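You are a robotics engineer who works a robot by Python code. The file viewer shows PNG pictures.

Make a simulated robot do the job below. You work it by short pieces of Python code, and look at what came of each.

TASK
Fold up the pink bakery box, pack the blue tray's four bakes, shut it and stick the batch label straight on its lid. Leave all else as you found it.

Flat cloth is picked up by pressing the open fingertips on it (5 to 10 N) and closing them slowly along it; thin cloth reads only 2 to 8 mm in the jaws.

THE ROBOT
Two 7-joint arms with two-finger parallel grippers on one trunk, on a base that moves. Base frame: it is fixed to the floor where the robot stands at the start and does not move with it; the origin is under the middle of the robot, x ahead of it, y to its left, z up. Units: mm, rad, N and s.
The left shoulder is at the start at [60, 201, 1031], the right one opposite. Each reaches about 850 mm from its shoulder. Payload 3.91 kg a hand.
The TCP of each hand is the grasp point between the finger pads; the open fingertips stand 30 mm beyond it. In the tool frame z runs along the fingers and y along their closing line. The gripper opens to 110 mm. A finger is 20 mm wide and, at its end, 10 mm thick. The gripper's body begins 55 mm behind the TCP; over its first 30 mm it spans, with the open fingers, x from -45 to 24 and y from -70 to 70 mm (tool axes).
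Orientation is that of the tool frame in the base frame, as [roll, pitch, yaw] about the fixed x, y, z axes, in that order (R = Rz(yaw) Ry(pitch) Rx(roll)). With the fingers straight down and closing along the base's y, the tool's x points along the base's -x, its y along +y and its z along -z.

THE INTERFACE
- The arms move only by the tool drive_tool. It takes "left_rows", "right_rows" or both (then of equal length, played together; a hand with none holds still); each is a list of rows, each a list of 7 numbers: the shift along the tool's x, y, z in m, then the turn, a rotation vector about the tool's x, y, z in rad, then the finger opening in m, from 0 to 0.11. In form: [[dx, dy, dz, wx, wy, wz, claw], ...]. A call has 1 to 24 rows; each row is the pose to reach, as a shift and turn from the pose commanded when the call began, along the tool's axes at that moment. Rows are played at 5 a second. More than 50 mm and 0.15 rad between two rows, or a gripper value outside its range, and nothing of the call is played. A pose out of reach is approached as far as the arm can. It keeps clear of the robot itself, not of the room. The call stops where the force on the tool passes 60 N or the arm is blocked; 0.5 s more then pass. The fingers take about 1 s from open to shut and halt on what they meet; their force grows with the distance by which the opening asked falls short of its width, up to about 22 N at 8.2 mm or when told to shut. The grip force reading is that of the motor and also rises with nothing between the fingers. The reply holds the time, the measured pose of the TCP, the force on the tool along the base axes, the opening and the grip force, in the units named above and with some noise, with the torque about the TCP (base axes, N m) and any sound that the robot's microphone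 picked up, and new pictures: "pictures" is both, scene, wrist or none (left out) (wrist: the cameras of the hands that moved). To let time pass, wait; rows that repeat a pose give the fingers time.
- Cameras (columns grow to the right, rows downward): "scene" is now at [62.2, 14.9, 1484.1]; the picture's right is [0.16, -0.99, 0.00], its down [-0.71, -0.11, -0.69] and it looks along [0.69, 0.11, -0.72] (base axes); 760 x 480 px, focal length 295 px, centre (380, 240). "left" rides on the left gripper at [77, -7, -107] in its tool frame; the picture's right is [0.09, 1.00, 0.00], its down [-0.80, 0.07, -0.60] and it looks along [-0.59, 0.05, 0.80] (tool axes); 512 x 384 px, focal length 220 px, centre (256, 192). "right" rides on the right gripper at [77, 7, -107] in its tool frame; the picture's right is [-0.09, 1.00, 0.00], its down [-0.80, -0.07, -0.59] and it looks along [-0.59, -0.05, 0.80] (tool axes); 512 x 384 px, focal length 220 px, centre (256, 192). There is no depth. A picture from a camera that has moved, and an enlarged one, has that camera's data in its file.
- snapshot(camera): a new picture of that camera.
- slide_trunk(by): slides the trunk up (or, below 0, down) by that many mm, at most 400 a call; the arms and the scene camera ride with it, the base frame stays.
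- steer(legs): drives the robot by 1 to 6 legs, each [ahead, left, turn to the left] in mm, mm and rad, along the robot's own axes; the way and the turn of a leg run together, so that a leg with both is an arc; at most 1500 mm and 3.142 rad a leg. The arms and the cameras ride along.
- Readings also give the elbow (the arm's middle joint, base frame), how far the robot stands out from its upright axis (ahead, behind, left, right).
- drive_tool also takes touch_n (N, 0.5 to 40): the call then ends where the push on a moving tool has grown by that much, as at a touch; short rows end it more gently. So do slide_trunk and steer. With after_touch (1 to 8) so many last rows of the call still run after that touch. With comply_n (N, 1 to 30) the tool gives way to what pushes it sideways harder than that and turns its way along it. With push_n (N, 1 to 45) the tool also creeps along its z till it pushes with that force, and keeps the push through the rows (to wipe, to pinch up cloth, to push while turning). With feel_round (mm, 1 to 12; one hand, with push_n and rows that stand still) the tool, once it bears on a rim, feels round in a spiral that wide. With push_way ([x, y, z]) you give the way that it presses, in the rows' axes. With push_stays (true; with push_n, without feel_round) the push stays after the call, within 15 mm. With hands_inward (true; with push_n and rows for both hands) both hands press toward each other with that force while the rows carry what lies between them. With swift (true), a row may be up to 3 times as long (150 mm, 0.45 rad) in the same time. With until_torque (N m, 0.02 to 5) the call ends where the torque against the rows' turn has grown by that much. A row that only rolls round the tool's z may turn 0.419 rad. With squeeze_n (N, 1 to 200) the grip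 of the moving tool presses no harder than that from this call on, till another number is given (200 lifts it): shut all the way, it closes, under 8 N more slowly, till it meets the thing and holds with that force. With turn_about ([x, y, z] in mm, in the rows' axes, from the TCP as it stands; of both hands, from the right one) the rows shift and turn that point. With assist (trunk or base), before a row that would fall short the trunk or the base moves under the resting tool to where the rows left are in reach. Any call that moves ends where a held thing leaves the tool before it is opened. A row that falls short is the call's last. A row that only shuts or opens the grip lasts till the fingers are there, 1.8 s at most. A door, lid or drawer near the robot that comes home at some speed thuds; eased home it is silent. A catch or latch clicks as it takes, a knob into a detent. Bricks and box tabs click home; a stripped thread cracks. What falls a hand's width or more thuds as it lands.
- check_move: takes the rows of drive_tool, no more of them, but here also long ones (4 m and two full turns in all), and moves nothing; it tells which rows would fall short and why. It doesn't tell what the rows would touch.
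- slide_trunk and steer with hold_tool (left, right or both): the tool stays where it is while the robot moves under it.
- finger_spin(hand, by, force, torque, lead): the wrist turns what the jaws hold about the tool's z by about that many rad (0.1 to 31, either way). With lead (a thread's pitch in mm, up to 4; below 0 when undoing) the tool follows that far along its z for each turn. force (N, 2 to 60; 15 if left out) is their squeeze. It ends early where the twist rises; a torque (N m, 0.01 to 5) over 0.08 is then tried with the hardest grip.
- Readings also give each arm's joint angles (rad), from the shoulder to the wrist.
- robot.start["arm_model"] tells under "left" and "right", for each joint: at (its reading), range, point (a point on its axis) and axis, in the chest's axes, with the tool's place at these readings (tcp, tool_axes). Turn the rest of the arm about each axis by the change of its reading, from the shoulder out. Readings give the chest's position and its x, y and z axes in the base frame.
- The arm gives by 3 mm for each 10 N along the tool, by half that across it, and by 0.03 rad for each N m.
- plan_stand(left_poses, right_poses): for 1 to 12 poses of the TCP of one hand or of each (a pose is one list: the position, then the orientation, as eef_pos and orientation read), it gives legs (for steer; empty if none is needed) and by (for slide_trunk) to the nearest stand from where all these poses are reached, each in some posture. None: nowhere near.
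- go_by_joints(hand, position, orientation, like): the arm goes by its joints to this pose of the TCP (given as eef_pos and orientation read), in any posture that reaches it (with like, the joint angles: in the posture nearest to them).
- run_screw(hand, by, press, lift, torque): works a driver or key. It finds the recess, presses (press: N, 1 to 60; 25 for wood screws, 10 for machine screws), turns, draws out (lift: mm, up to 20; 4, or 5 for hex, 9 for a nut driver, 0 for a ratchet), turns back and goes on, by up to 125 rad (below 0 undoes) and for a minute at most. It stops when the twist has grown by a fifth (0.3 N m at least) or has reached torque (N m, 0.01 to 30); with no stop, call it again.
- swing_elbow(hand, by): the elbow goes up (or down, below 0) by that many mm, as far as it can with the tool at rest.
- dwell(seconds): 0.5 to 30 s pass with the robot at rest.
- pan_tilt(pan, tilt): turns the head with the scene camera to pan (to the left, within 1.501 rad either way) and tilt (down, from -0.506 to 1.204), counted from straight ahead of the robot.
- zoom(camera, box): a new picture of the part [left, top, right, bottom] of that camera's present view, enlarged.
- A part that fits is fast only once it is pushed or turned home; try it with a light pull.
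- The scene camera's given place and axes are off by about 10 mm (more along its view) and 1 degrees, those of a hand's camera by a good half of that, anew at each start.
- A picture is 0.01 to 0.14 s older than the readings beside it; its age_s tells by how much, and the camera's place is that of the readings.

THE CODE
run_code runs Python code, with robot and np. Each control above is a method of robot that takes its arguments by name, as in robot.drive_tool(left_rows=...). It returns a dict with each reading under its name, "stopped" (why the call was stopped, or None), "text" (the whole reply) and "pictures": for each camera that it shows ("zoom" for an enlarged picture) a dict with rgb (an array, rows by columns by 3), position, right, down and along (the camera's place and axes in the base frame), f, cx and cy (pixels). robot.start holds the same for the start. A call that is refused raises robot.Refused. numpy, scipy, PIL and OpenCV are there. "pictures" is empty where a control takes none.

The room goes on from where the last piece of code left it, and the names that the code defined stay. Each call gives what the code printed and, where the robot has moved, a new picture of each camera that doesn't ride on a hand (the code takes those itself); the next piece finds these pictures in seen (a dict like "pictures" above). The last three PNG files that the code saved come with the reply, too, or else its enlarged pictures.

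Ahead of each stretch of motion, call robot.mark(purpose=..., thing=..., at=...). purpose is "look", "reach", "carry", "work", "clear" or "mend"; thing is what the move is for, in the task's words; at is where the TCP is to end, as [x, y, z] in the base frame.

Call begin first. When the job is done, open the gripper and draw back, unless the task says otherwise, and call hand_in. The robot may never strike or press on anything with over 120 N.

Request:
begin()

```text
The code runs in /workdir/runs/start0.
time: 0.0
left_eef_pos: [465.9, 322.6, 1017.5]
left_orientation: [-3.141, 0.0, -3.141]
left_ft_force: [-0.9, -0.6, 0.0]
left_torque: [-0.02, 0.0, 0.04]
left_opening: 109.8
left_grasp_force: 0.0
left_joint angles: [0.079, 0.333, -0.049, 1.555, -0.353, 1.229, -0.009]
left_elbow: [169.0, 321.9, 1329.8]
right_eef_pos: [361.7, -103.5, 1080.5]
right_orientation: [3.141, -0.002, 3.141]
right_ft_force: [0.3, -1.0, -0.1]
right_torque: [-0.01, 0.01, 0.0]
right_opening: 109.9
right_grasp_force: 0.0
right_joint angles: [-0.459, 0.19, 0.091, 1.791, -0.321, 1.361, 0.648]
right_elbow: [116.4, -289.4, 1353.3]
trunk travel left (down, up): [-475.0, 115.0]
robot x, y, heading: [4.7, -2.9, -0.002]
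stands out: [511.0, 287.0, 392.0, 361.0]
chest position: [0.9, 0.1, 1030.5]
chest axes: [[1.0, 0.0, -0.0015], [0.0, 1.0, -0.0004], [0.0015, 0.0004, 1.0]]
head pan, tilt: [0.159, 0.801]
at 0 s; pictures: scene
```

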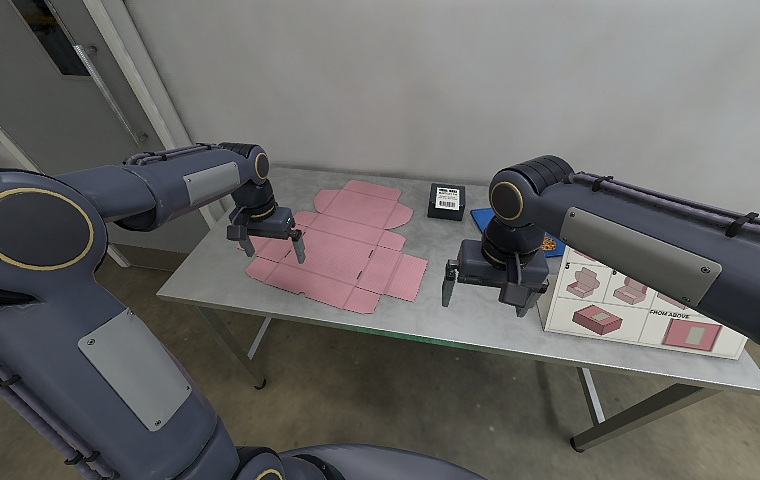

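```python
from PIL import Image
import numpy as np, json
def save(p,name,scale=1):
    im=Image.fromarray(np.asarray(p['rgb']).astype('uint8'))
    if scale!=1: im=im.resize((int(im.width*scale),int(im.height*scale)),Image.LANCZOS)
    im.save(name)
print(robot.start.keys())
print(robot.start['arm_model'])
r=robot.zoom(camera='scene',box=[220,160,450,330]); z1=r['pictures']['zoom']; save(z1,'z1.png')
print({k:v for k,v in z1.items() if k!='rgb'}, z1['rgb'].shape)
r=robot.zoom(camera='scene',box=[530,220,760,380]); z2=r['pictures']['zoom']; save(z2,'z2.png')
r=robot.zoom(camera='scene',box=[410,160,590,280]); z3=r['pictures']['zoom']; save(z3,'z3.png')
```

```text
dict_keys(['stopped', 'text', 'time', 'left_eef_pos', 'left_orientation', 'left_ft_force', 'left_torque', 'left_opening', 'left_grasp_force', 'left_joint angles', 'left_elbow', 'right_eef_pos', 'right_orientation', 'right_ft_force', 'right_torque', 'right_opening', 'right_grasp_force', 'right_joint angles', 'right_elbow', 'trunk travel left (down, up)', 'robot x, y, heading', 'stands out', 'chest position', 'chest axes', 'head pan, tilt', 'pictures', 'arm_model'])
{'left': {'at': [0.07889, 0.33249, -0.04817, 1.55596, -0.35273, 1.22836, -0.0089], 'range': [[-2.25147, 2.25147], [-1.46608, 2.05949], [-2.56563, 2.56563], [0.03491, 2.6529], [-2.86234, 2.86234], [-2.00713, 2.00713], [-3.00197, 3.00197]], 'point': [[58.6, 145.9, -150.8], [58.4, 201.0, 0.4], [91.3, 236.3, 89.6], [167.9, 318.6, 297.8], [262.0, 319.4, 264.4], [462.0, 321.2, 193.6], [462.2, 321.3, 123.6]], 'axis': [[-0.0015, 0.3425, 0.9395], [-0.0783, 0.9366, -0.3416], [-0.324, -0.3479, -0.8798], [-0.1236, 0.9375, -0.3253], [-0.9427, -0.0085, 0.3337], [-0.0089, 1.0, 0.0004], [-0.0022, -0.0004, 1.0]], 'slides': [False, False, False, False, False, False, False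], 'tcp': [462.5, 321.3, -11.4], 'tool_axes': [[-1.0, 0.0, -0.0022], [0.0, 1.0, 0.0004], [0.0022, 0.0004, -1.0]]}, 'right': {'at': [-0.4585, 0.19024, 0.09041, 1.79088, -0.32149, 1.36048, 0.64769], 'range': [[-2.25147, 2.25147], [-1.46608, 2.05949], [-2.56563, 2.56563], [0.03491, 2.6529], [-2.86234, 2.86234], [-2.00713, 2.00713], [-3.00197, 3.00197]], 'point': [[58.6, -146.6, -150.9], [58.4, -201.8, 0.2], [75.4, -228.0, 96.7], [115.2, -289.2, 321.8], [193.1, -230.3, 301.1], [358.6, -105.0, 257.2], [358.8, -105.0, 187.2]], 'axis': [[0.0015, 0.3433, -0.9392], [-0.443, 0.8423, 0.3072], [0.1681, -0.2585, 0.9513], [-0.5207, 0.7961, 0.3083], [0.7802, 0.5903, -0.2069], [-0.6035, 0.7973, -0.0008], [0.002, 0.0005, -1.0]], 'slides': [False, False, False, False, False, False, False], 'tcp': [359.0, -104.9, 52.2], 'tool_axes': [[-1.0, -0.0002, -0.002], [-0.0002, 1.0, 0.0005], [0.002, 0.0005, -1.0]]}}
{'position': array([  62.2,   14.9, 1484.1]), 'right': array([ 1.578e-01, -9.875e-01,  2.000e-04]), 'down': array([-0.7106, -0.1137, -0.6944]), 'along': array([ 0.6857,  0.1095, -0.7196]), 'f': 833.4, 'cx': 507.1, 'cy': 225.9, 'age_s': 0.039} (480, 760, 3)
at 0 s; pictures: z1.png, z2.png, z3.png
```

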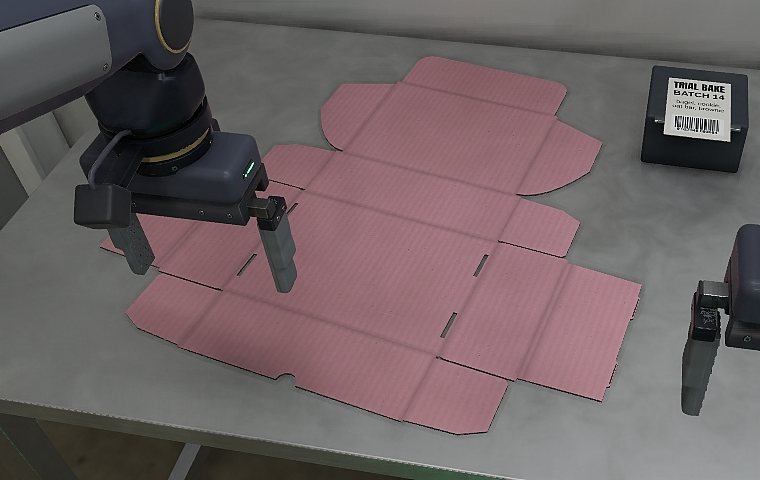

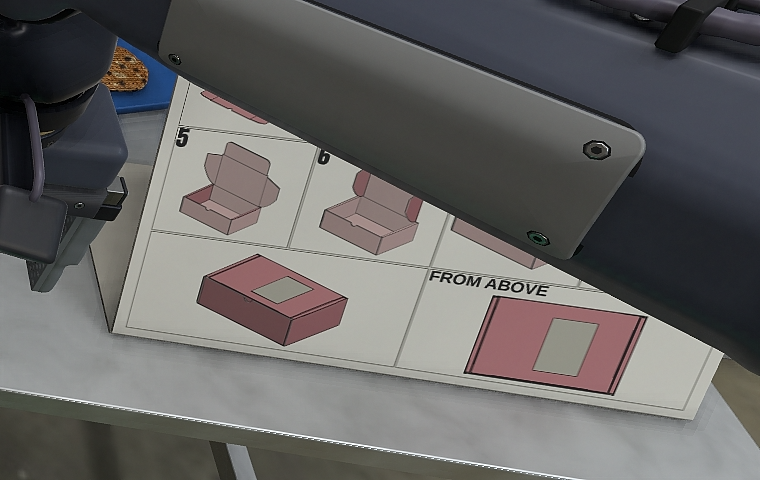

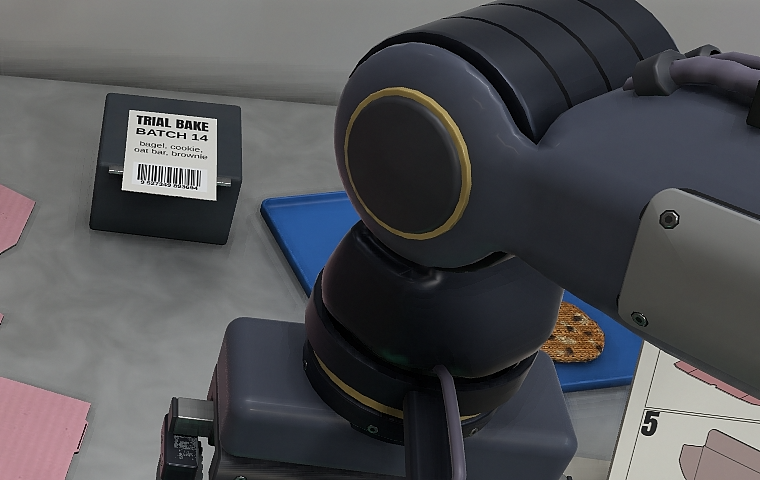

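```python
L0=robot.snapshot(camera='left')['pictures']['left']; save(L0,'l.png',2)
R0=robot.snapshot(camera='right')['pictures']['right']; save(R0,'r.png',2)
S0=robot.snapshot(camera='scene')['pictures']['scene']
for p in (L0,R0,S0): print({k:v for k,v in p.items() if k!='rgb'})
```

```text
{'position': array([ 389.4,  316.1, 1125.4]), 'right': array([-8.830e-02,  9.961e-01,  2.000e-04]), 'down': array([0.8017, 0.071 , 0.5935]), 'along': array([ 0.5912,  0.0526, -0.8048]), 'f': 219.5, 'cx': 256.0, 'cy': 192.0, 'age_s': 0.038}
{'position': array([ 285.6,  -97.9, 1188.7]), 'right': array([ 8.770e-02,  9.961e-01, -9.000e-04]), 'down': array([ 0.8015, -0.07  ,  0.5938]), 'along': array([ 0.5915, -0.0527, -0.8045]), 'f': 219.5, 'cx': 256.0, 'cy': 192.0, 'age_s': 0.037}
{'position': array([  62.2,   14.9, 1484.1]), 'right': array([ 1.578e-01, -9.875e-01,  2.000e-04]), 'down': array([-0.7106, -0.1137, -0.6944]), 'along': array([ 0.6857,  0.1095, -0.7196]), 'f': 295.2, 'cx': 380.0, 'cy': 240.0, 'age_s': 0.039}
at 0 s; pictures: l.png, r.png
```

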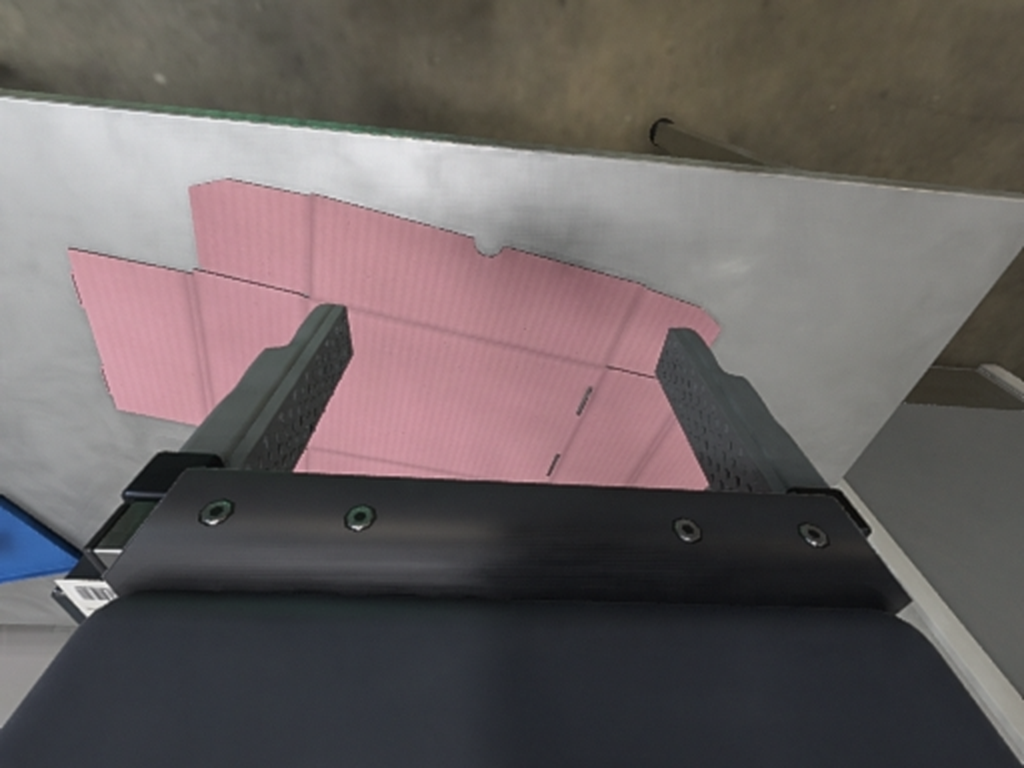

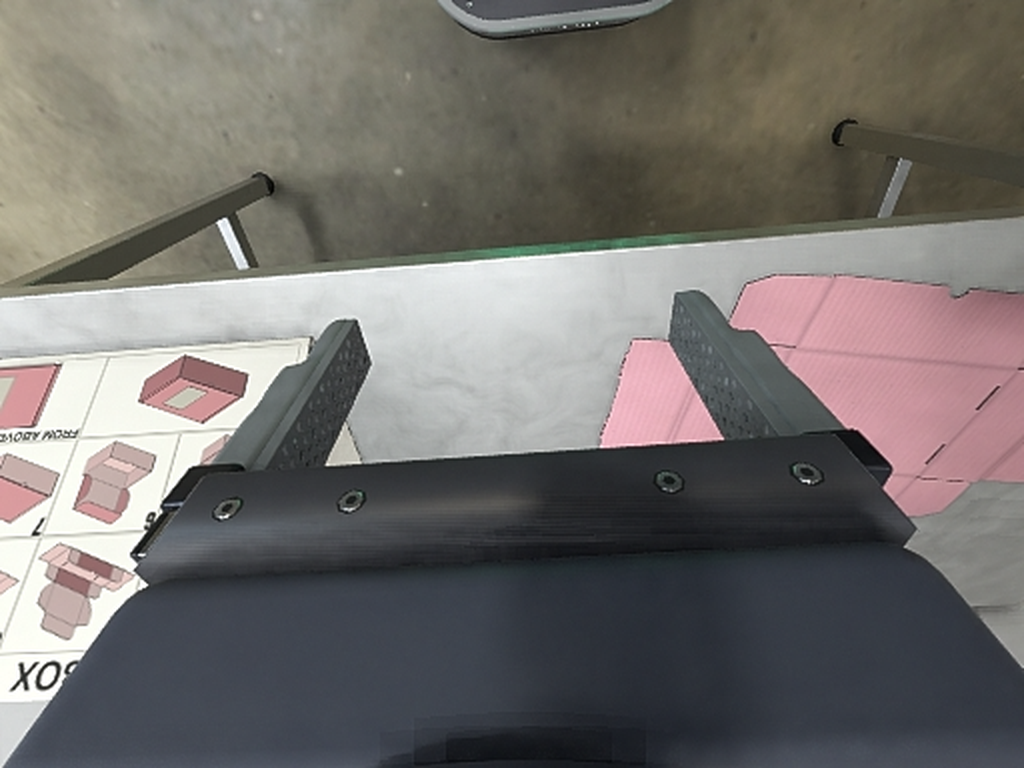

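```python
z=robot.zoom(camera='right',box=[0,160,160,280])['pictures']['zoom']; Image.fromarray(z['rgb']).rotate(180).resize((1024,768),Image.LANCZOS).save('a.png')
z=robot.zoom(camera='right',box=[0,250,120,360])['pictures']['zoom']; Image.fromarray(z['rgb']).rotate(180).resize((1024,768),Image.LANCZOS).save('b.png')
z=robot.zoom(camera='scene',box=[540,250,690,350])['pictures']['zoom']; save(z,'c.png',1.5)
```

```text
at 0 s; pictures: a.png, b.png, c.png
```

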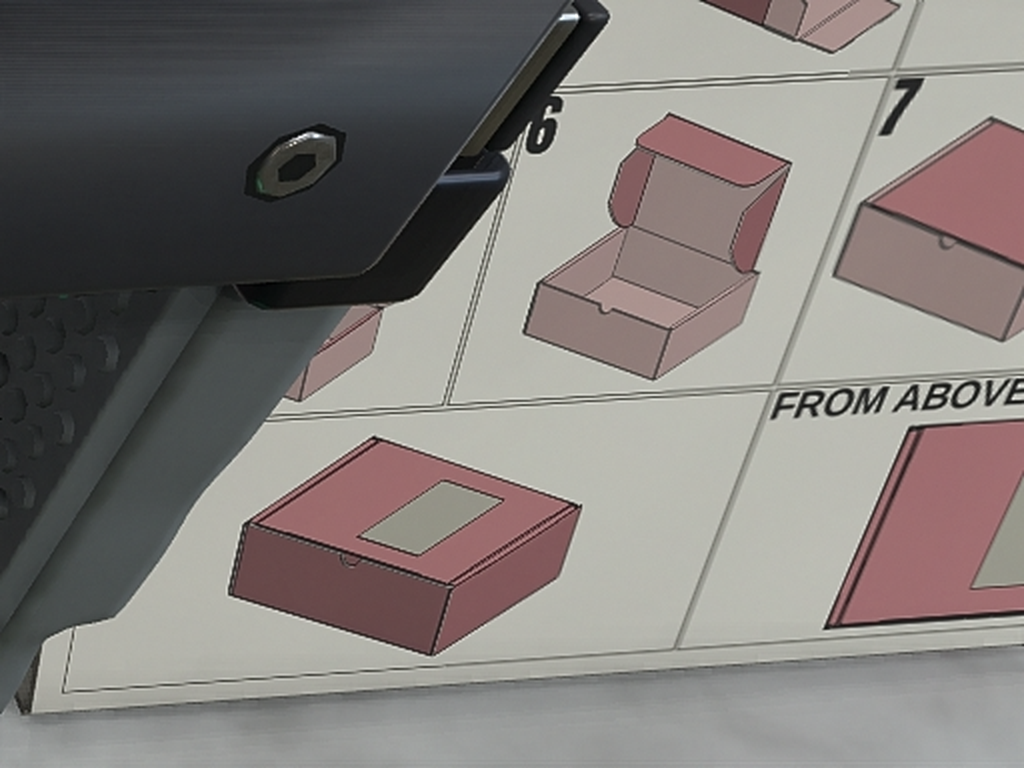

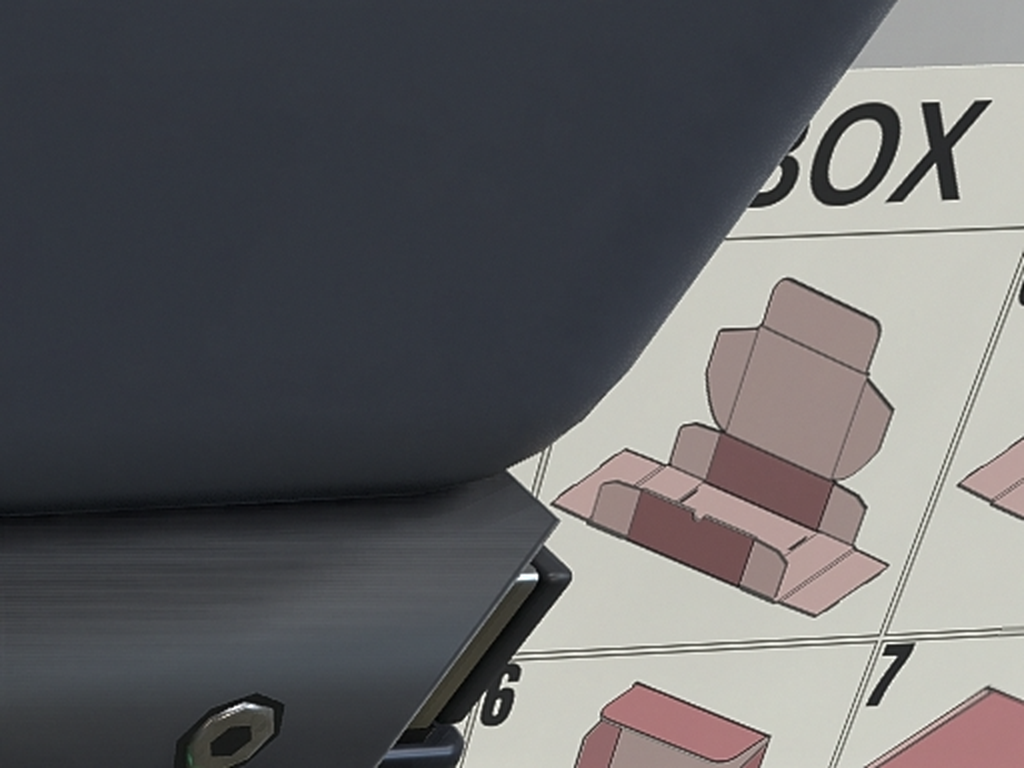

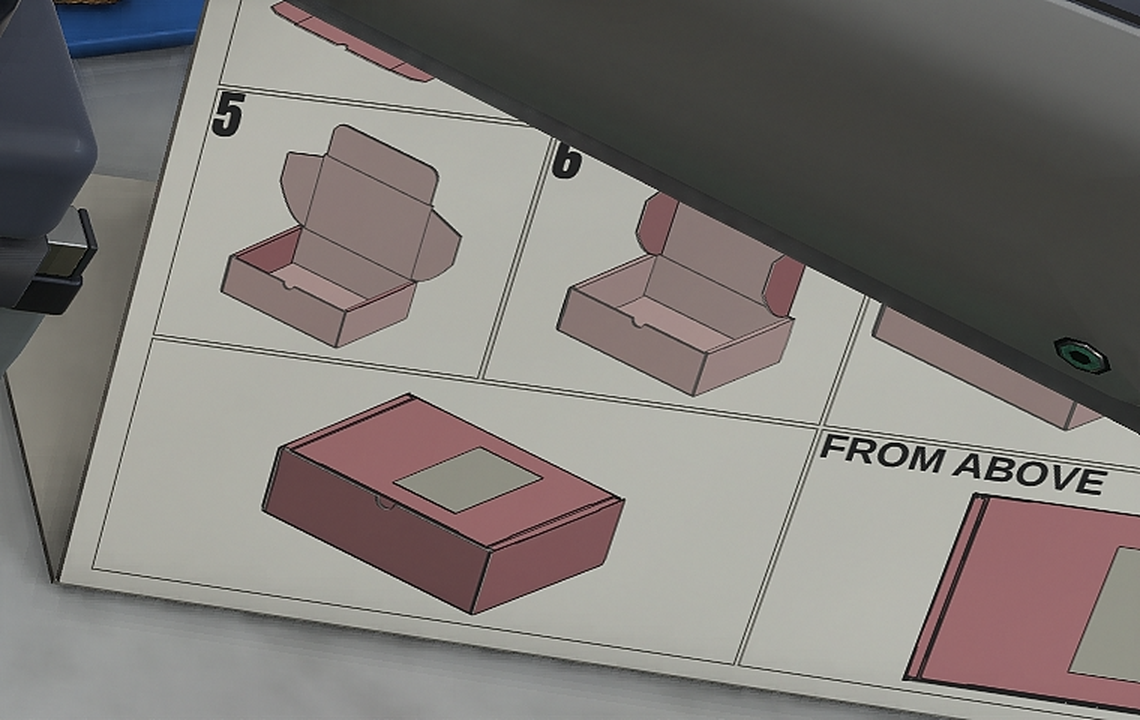

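```python
def ray(p,u,v):
    d=p['along']+p['right']*(u-p['cx'])/p['f']+p['down']*(v-p['cy'])/p['f']
    return d/np.linalg.norm(d)
def hit(p,u,v,z):
    d=ray(p,u,v); return p['position']+d*(z-p['position'][2])/d[2]
def proj(p,P):
    d=np.asarray(P,float)-p['position']; a=d@p['along']
    return np.array([p['cx']+p['f']*(d@p['right'])/a,p['cy']+p['f']*(d@p['down'])/a]).T
def tri(obs):
    A=np.zeros((3,3));b=np.zeros(3)
    for p,u,v in obs:
        d=ray(p,u,v);M=np.eye(3)-np.outer(d,d);A+=M;b+=M@p['position']
    P=np.linalg.solve(A,b)
    return P,[round(float(np.linalg.norm(np.cross(ray(p,u,v),P-p['position']))),1) for p,u,v in obs]
za=robot.zoom(camera='scene',box=[320,235,440,320])['pictures']['zoom']; save(za,'a.png',1.5)
zb=robot.zoom(camera='scene',box=[225,225,345,315])['pictures']['zoom']; save(zb,'b.png',1.5)
zc=robot.zoom(camera='scene',box=[295,175,425,260])['pictures']['zoom']; save(zc,'c.png',1.5)
for z in (za,zb,zc): print(z['rgb'].shape,z['f'],z['cx'],z['cy'])
```

```text
(480, 760, 3) 1666.8 380.0 28.2
(480, 760, 3) 1574.2 886.7 80.0
(480, 760, 3) 1666.8 492.9 367.1
at 0 s; pictures: a.png, b.png, c.png
```

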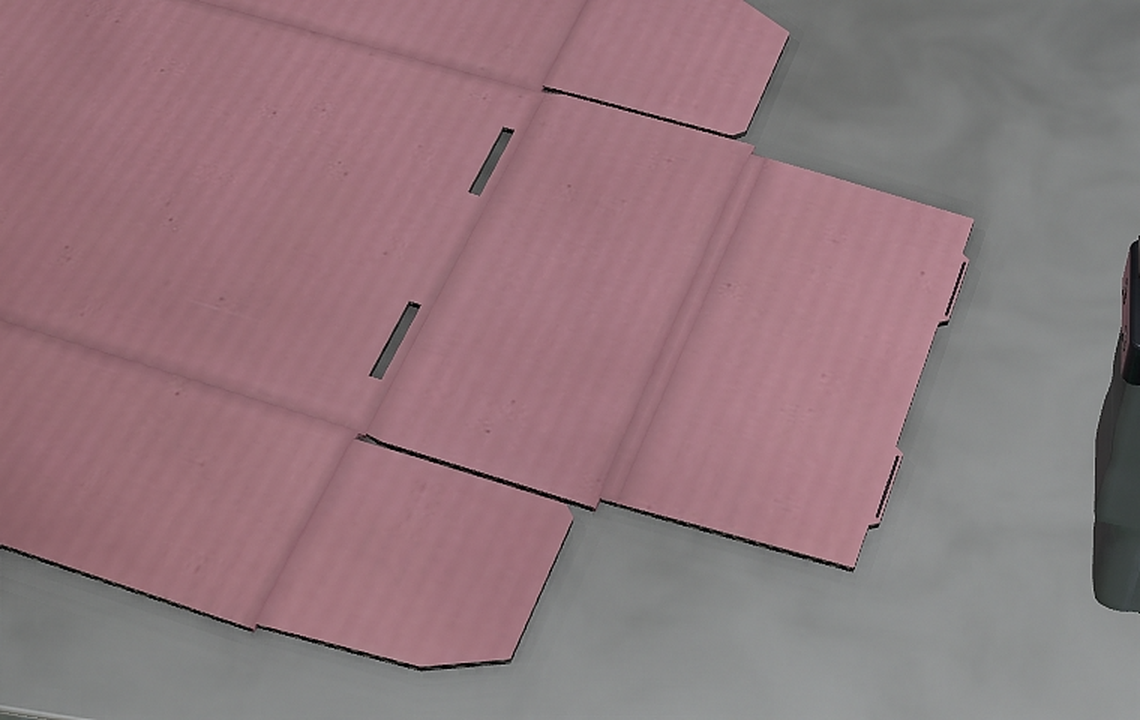

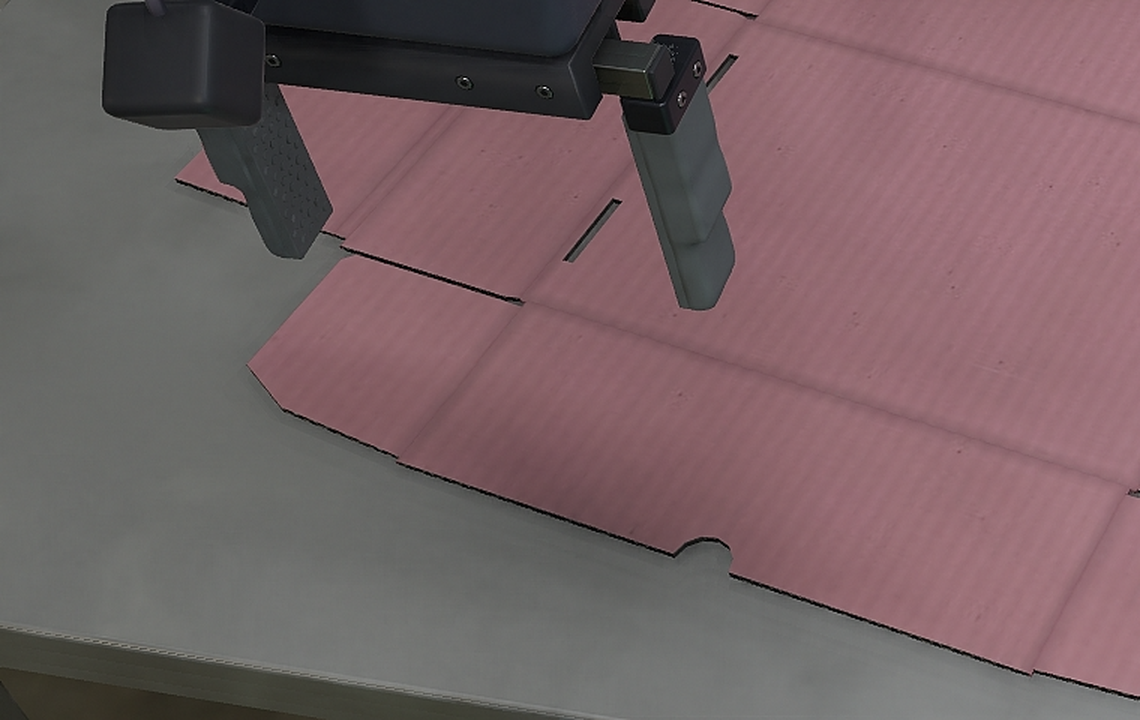

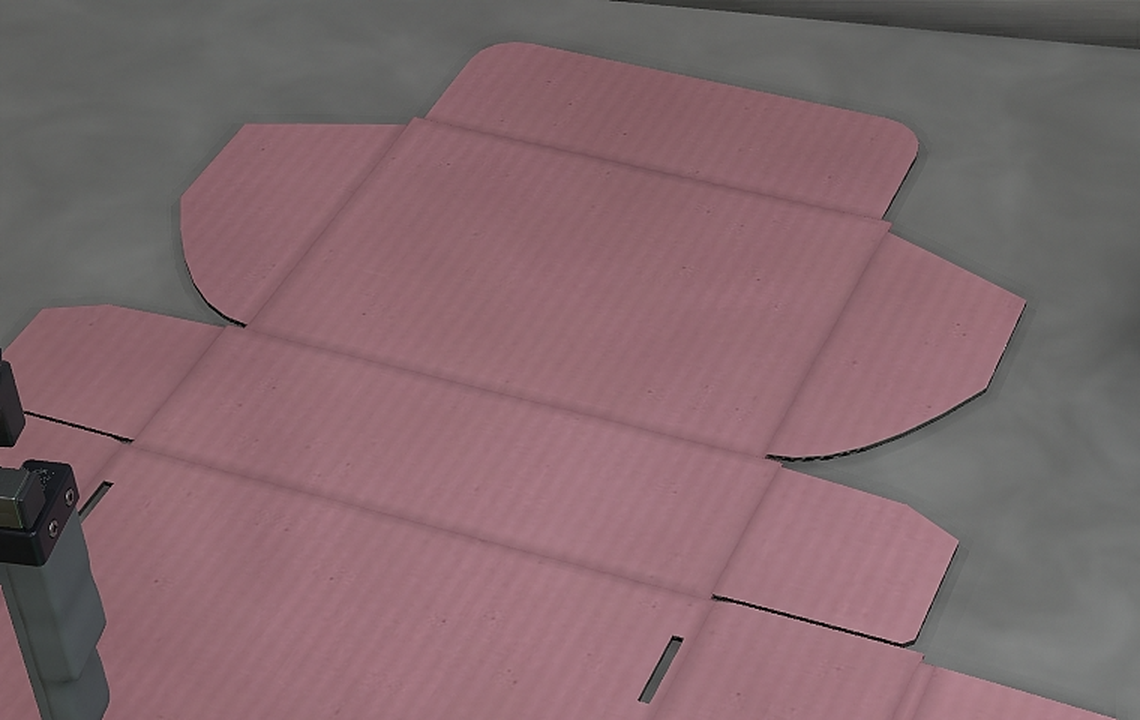

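```python
la=robot.zoom(camera='left',box=[20,75,200,215])['pictures']['zoom']; save(la,'a.png',2)
lb=robot.zoom(camera='left',box=[220,105,390,250])['pictures']['zoom']; save(lb,'b.png',2)
ra=robot.zoom(camera='right',box=[290,120,512,270])['pictures']['zoom']; save(ra,'c.png',2)
for z in (la,lb,ra): print(z['rgb'].shape,z['f'],z['cx'],z['cy'])
```

```text
(384, 512, 3) 601.9 656.5 320.9
(384, 512, 3) 581.2 126.2 230.4
(384, 512, 3) 506.1 -78.4 185.1
at 0 s; pictures: a.png, b.png, c.png
```

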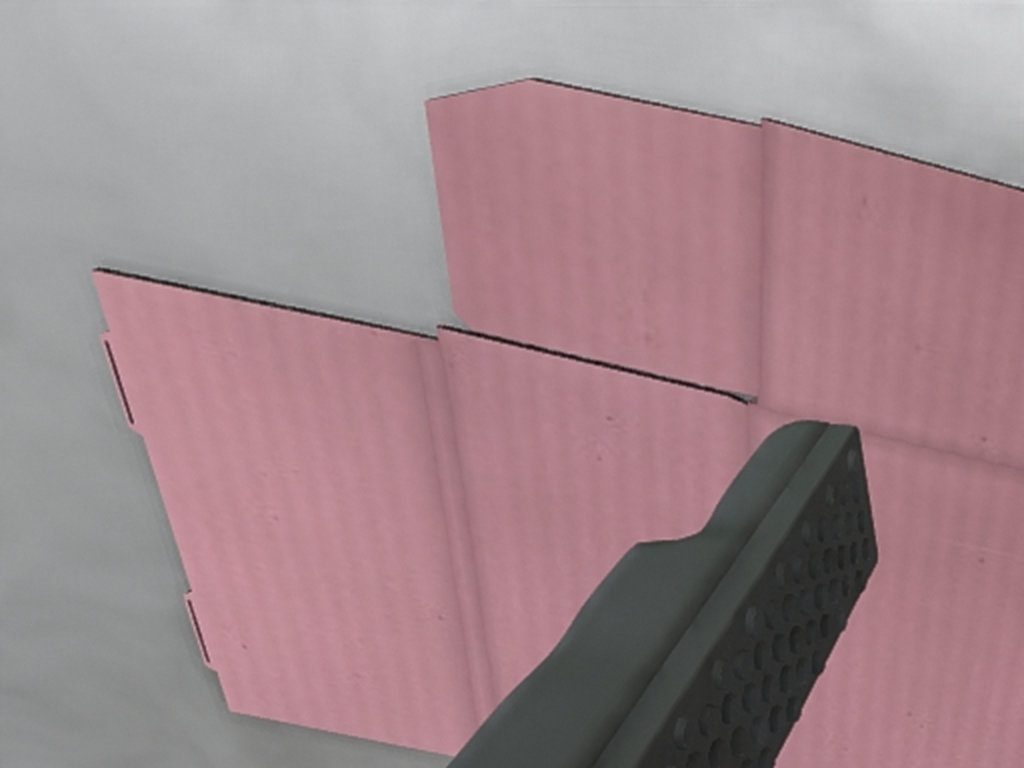

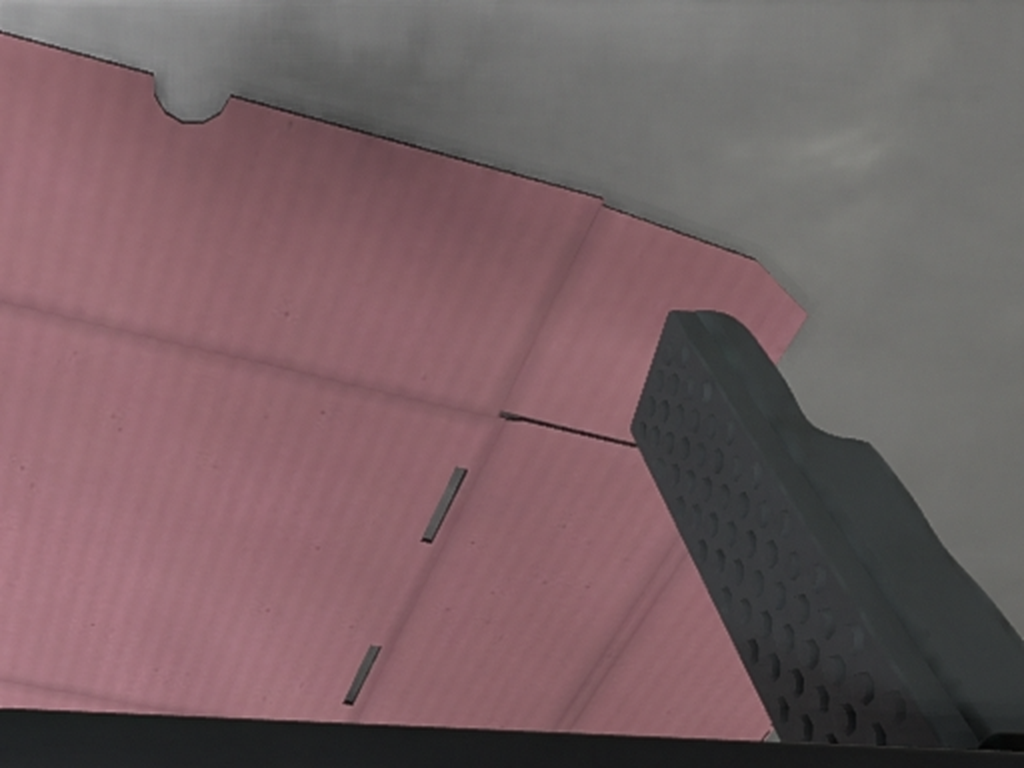

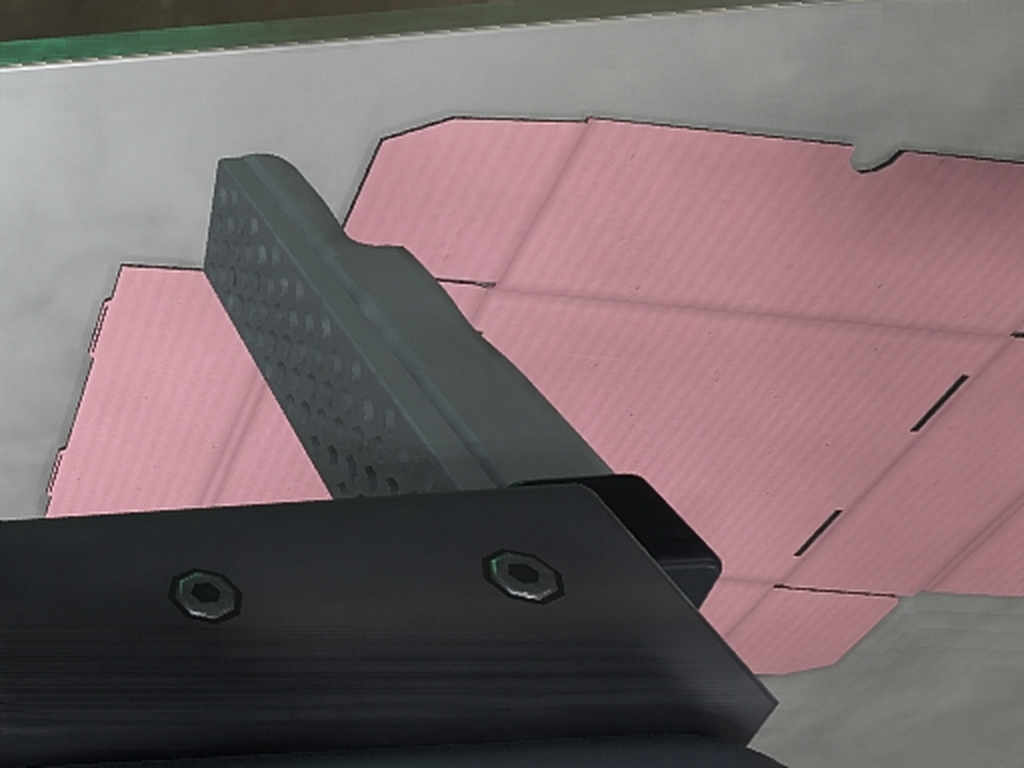

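```python
def A(p,s): return lambda u,v:(p,u/s,v/s)
ZA,ZB,ZC=A(za,1.5),A(zb,1.5),A(zc,1.5); LA,LB,RA=A(la,2),A(lb,2),A(ra,2)
pts={
'base_FR':[ZA(358,436),LA(757,401),RA(495,286)],
'base_FL':[ZB(523,303),LB(501,414),RA(1013,335)],
'base_BL':[ZC(132,440),RA(776,586)],
'slotFL_near':[ZB(568,261),LB(461,468),RA(965,377)],
'slotFL_far':[ZB(616,201),LB(426,541),RA(915,430)],
'slotBL_far':[ZB(734,56),LB(348,704),RA(797,554)],
'front_R':[ZA(254,629),LA(763,120),RA(588,119)],
'front_L':[ZB(398,461),LB(602,199)],
'notch_L':[ZB(674,554),LB(232,96),RA(902,152)],
'notch_R':[ZB(730,574),LB(153,74),RA(853,146)],
'earFR_a':[ZA(420,667),LA(533,80),RA(455,118)],
'earFR_b':[ZA(511,659),LA(426,101),RA(383,139)],
'earFL_a':[ZB(283,408),LB(755,260)],
'earFL_b':[ZB(248,365),LB(806,316)],
'innerR_F':[ZA(853,568),LA(94,270),RA(121,266)],
'innerR_B':[ZA(973,219),LA(231,711)],
'sideR_F':[ZA(595,508),LA(439,327)],
}
for k,o in pts.items():
    P,e=tri(o); print(k,P.round(1),e, [tri([o[1],o[2]])[0].round(1)] if len(o)==3 else '')
```

```text
base_FR [545.8 167.2 796.6] [16.4, 10.3, 7.3] [array([550.5, 170.3, 804. ])]
base_FL [592.7 415.  797.4] [15.8, 9.4, 6.6] [array([598.9, 418.8, 801.5])]
base_BL [725.7 355.3 823.3] [9.2, 9.2] 
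slotFL_near [614.9 405.3 798.8] [16.2, 9.7, 6.6] [array([621.9, 409.5, 802.2])]
slotFL_far [646.  397.7 800.8] [16.3, 10.5, 5.9] [array([654.4, 403. , 803. ])]
slotBL_far [729.6 378.8 803.6] [17.0, 11.9, 5.6] [array([741.9, 386.6, 803.3])]
front_R [468.9 182.8 794. ] [14.9, 8.9, 7.8] [array([473.4, 185.1, 802.5])]
front_L [555.8 467.1 711.6] [4.0, 4.0] 
notch_L [496.2 319.7 791.3] [14.4, 7.8, 7.8] [array([499.8, 320.6, 800. ])]
notch_R [491.3 297.2 792.1] [14.6, 8.1, 7.9] [array([495.1, 298.2, 800.9])]
earFR_a [463.4 128.1 795.6] [15.1, 9.5, 7.7] [array([468.2, 131.1, 803.9])]
earFR_b [470.  100.7 796.8] [15.2, 10.0, 7.5] [array([474.8, 104. , 804.9])]
earFL_a [594.7 550.6 675.2] [0.9, 0.9] 
earFL_b [638.7 603.1 638.2] [0.3, 0.3] 
innerR_F [520.1  -1.5 798.8] [16.8, 11.4, 7.2] [array([525.2,   2.7, 806.5])]
innerR_B [678.6 -37.1 791.3] [15.7, 15.7] 
sideR_F [534.7  77.8 783.5] [12.5, 12.5]
at 0 s; pictures: none, as the robot has not moved
```

```python
from scipy.spatial.transform import Rotation as Rot
from PIL import ImageDraw
st=robot.start
def Rm(o): return Rot.from_euler('xyz',o).as_matrix()
def fingerpts(pos,ori,op):
    R=Rm(ori); out=[]
    for sy in (1,-1):
        for (x,y,z) in [(10,0,30),(-10,0,30),(-10,10,30),(10,10,30)]:
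            out.append(np.array(pos)+R@np.array([x,sy*(op/2+y),z]))
    return np.array(out)
def draw(p,P,name,s=2,col=(255,255,0),lines=None):
    im=Image.fromarray(np.asarray(p['rgb']).astype('uint8')); im=im.resize((int(im.width*s),int(im.height*s)),Image.LANCZOS); d=ImageDraw.Draw(im)
    if P is not None and len(P):
        for u,v in proj(p,np.array(P))*s: d.ellipse([u-2,v-2,u+2,v+2],outline=col)
    for ln in (lines or []):
        q=proj(p,np.array(ln))*s; d.line([tuple(x) for x in q],fill=(0,255,255),width=1)
    im.save(name)
FL=fingerpts(st['left_eef_pos'],st['left_orientation'],109.8); FR=fingerpts(st['right_eef_pos'],st['right_orientation'],109.9)
zl=robot.zoom(camera='scene',box=[220,205,320,275])['pictures']['zoom']; draw(zl,FL,'a.png',1.5)
zr=robot.zoom(camera='scene',box=[430,245,560,330])['pictures']['zoom']; draw(zr,FR,'b.png',1.5)
lz=robot.zoom(camera='left',box=[136,100,376,280])['pictures']['zoom']; draw(lz,FL,'c.png',2.5)
print(proj(lz,FL)*2.5)
```

```text
[[1061.14136802  306.11442448]
 [1018.60834372  432.8224821 ]
 [1087.69477561  437.95811684]
 [1135.38486953  312.07789452]
 [ 211.09464244  237.83601518]
 [ 230.01055177  374.20098278]
 [ 155.33671039  368.65000028]
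 [ 130.35510765  231.35076344]]
at 0 s; pictures: a.png, b.png, c.png
```

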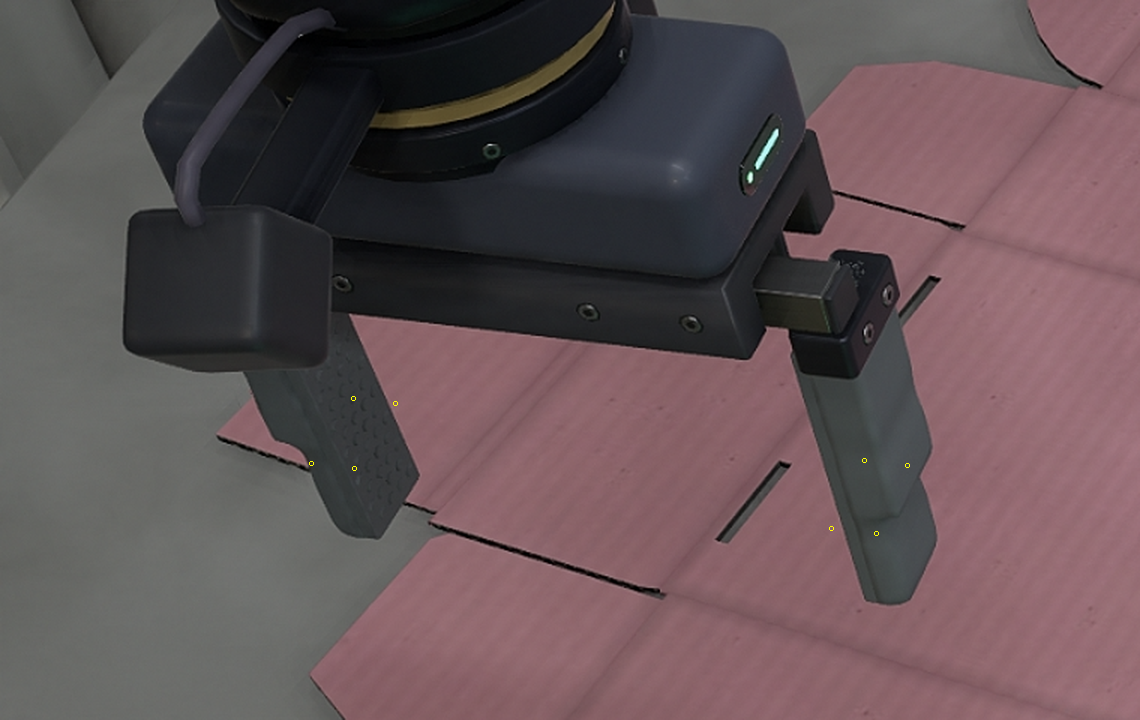

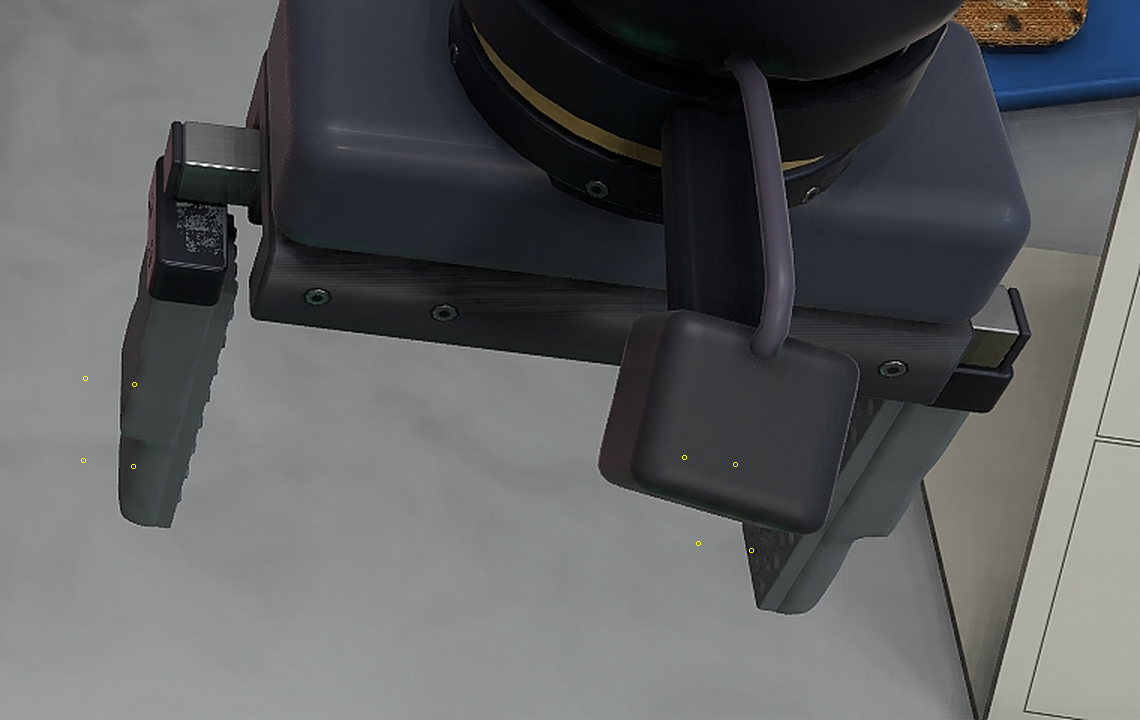

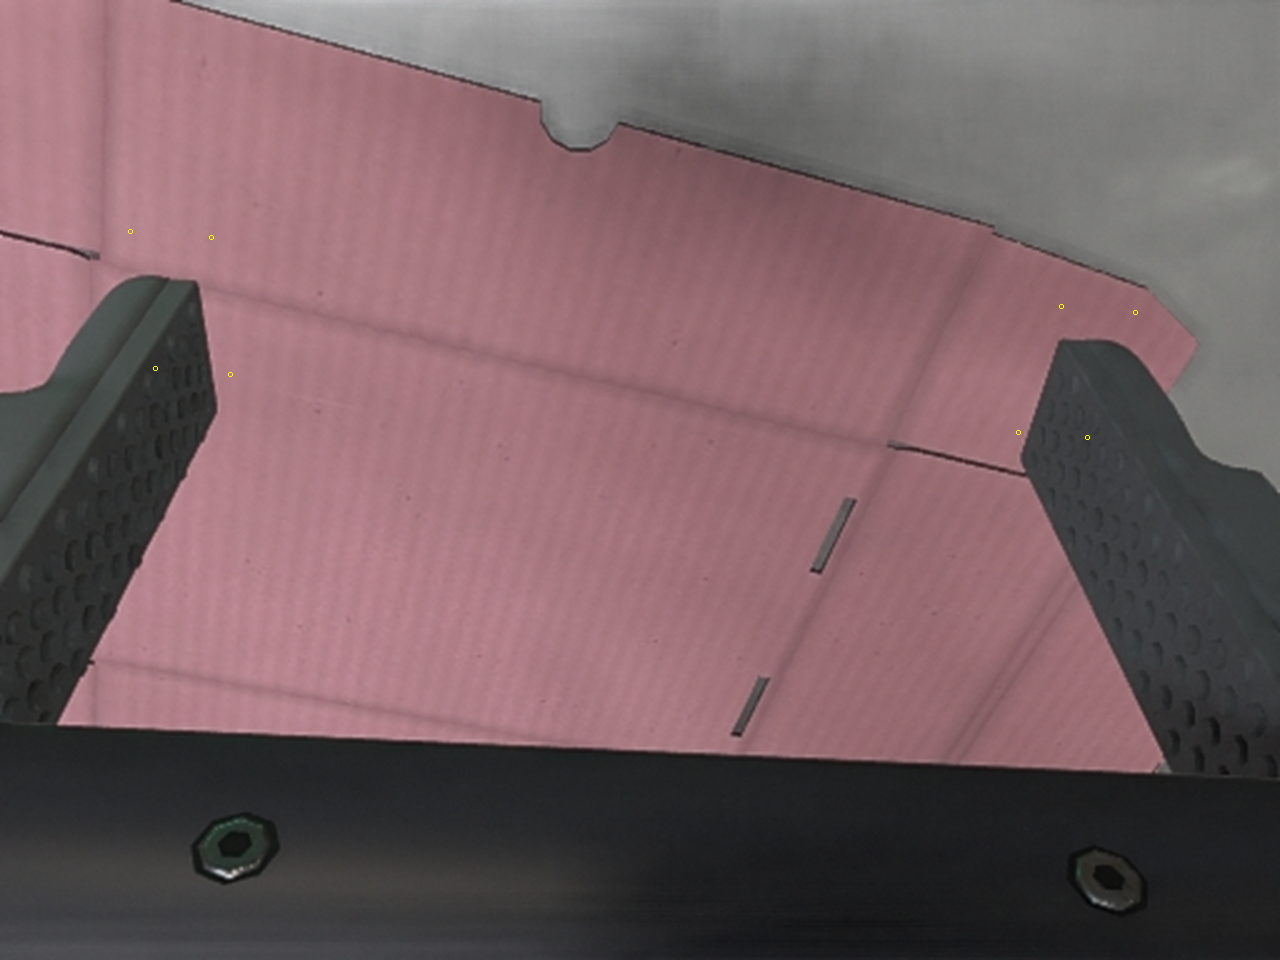

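```python
from scipy.optimize import least_squares
def corr(p,c):
    M=np.array([p['right'],p['down'],p['along']],float).T
    U,_,V=np.linalg.svd(M); M=U@V
    M2=M@Rot.from_rotvec(c[3:]).as_matrix()
    q=dict(p); q['position']=np.array(p['position'])+M@c[:3]; q['right'],q['down'],q['along']=M2.T
    return q
camof={id(za):'s',id(zb):'s',id(zc):'s',id(zl):'s',id(zr):'s',id(S0):'s',id(la):'l',id(lb):'l',id(lz):'l',id(L0):'l',id(ra):'r',id(R0):'r'}
ZL,ZR,LZ,L2,R2=A(zl,1.5),A(zr,1.5),A(lz,2.5),A(L0,2),A(R0,2)
handobs=[ # hand, feature, obs
('left',('t',1,1),ZL(376,538)),('left',('t',1,-1),ZL(419,476)),('left',('t',-1,1),ZL(865,600)),
('left',('s',1,2),ZL(342,284)),('left',('s',-1,2),ZL(588,312)),('left',('s',-1,1),ZL(691,324)),
('right',('t',1,1),ZR(171,527)),('right',('t',-1,1),ZR(759,608)),
('right',('s',1,1),ZR(317,297)),('right',('s',1,2),ZR(444,313)),('right',('s',-1,1),ZR(892,369)),
('left',('t',1,1),LZ(1061,341)),('left',('t',1,-1),LZ(1021,460)),('left',('t',-1,1),LZ(196,282)),('left',('t',-1,-1),LZ(217,410)),
('left',('s',-1,2),LZ(235,847)),('left',('s',1,2),LZ(1107,880)),('left',('s',-1,1),L2(216,513)),('left',('s',1,1),L2(813,535)),
('right',('t',-1,1),R2(356,320)),('right',('t',-1,-1),R2(371,362)),('right',('t',1,1),RA(220,159)),('right',('t',1,-1),RA(204,268)),
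('right',('s',-1,1),R2(227,509)),('right',('s',-1,2),R2(351,500)),('right',('s',1,2),RA(206,594)),('right',('s',1,1),RA(523,576)),
]
keys=list(pts); basek=['base_FR','base_FL','base_BL','slotFL_near','slotFL_far','slotBL_far']
def unpack(x): return dict(s=x[0:6],l=x[6:12],r=x[12:18]),x[18:26],x[26:].reshape(-1,3)
def res(x):
    C,g,P=unpack(x); out=[]
    for c,sp,sr in (('s',8,.014),('l',4,.008),('r',4,.008)):
        out+=list(C[c][:3]/sp)+list(C[c][3:]/sr)
    def e(o,W):
        p,u,v=o; q=corr(p,C[camof[id(p)]]); return list((proj(q,W)-[u,v])/p['f']/0.0012)
    for h,f,o in handobs:
        T=np.array([f[2]*g[0],f[1]*g[1],g[2]]) if f[0]=='t' else np.array([g[3],f[1]*(g[4] if f[2]==1 else g[5]),g[6]])
        out+=e(o,np.array(st[h+'_eef_pos'])+Rm(st[h+'_orientation'])@T)
    out+=[(g[0]-10)/.5,(g[1]-55)/.5,(g[2]-30)/.5,(g[3]-24)/2]
    for k,W in zip(keys,P):
        for o in pts[k]: out+=e(o,W)
        if k in basek: out.append((W[2]-g[7])/.3)
    return np.array(out)
x0=np.r_[np.zeros(18),[10,55,30,24,42,24,-65,802],np.array([tri(pts[k])[0] for k in keys]).ravel()]
sol=least_squares(res,x0,x_scale='jac'); C,g,P=unpack(sol.x)
np.set_printoptions(suppress=True,precision=3,linewidth=160)
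print(C,g,np.sqrt(np.mean(sol.fun**2)),np.abs(sol.fun).max())
cov=np.linalg.inv(sol.jac.T@sol.jac); print(np.sqrt(np.diag(cov))[:32])
for k,W in zip(keys,P): print(k,W.round(1))
```

```text
{'s': array([-2.104,  1.649,  5.659,  0.025, -0.008,  0.001]), 'l': array([-0.792, -4.831,  0.673, -0.001,  0.008,  0.014]), 'r': array([-0.142, -0.343, -1.448,  0.005,  0.001,  0.004])} [  9.376  55.621  29.94   23.077  45.938  25.216 -63.144 801.646] 0.5220002508338966 2.305877302446958
[0.957 1.761 0.903 0.003 0.001 0.001 0.137 0.567 0.759 0.003 0.001 0.001 0.106 0.53  0.756 0.003 0.001 0.001 0.082 0.234 0.492 0.45  0.235 0.134 0.76  1.22
 0.947 0.403 1.186 1.08  0.668 1.245]
base_FR [547.4 173.1 801.5]
base_FL [596.4 420.3 801.6]
base_BL [765.7 387.7 801.7]
slotFL_near [619.6 411.4 801.7]
slotFL_far [652.6 405.  801.7]
slotBL_far [740.3 387.9 801.7]
front_R [470.5 188.6 799.9]
front_L [517.8 433.7 802.8]
notch_L [497.  323.2 799.6]
notch_R [492.2 301.  800.2]
earFR_a [465.3 134.7 800.2]
earFR_b [472.1 107.5 800.7]
earFL_a [533.5 485.4 803.4]
earFL_b [553.4 510.7 799.1]
innerR_F [522.5   5.3 800.4]
innerR_B [675.9 -24.4 802.1]
sideR_F [531.9  90.5 800.6]
at 0 s; pictures: none, as the robot has not moved
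```

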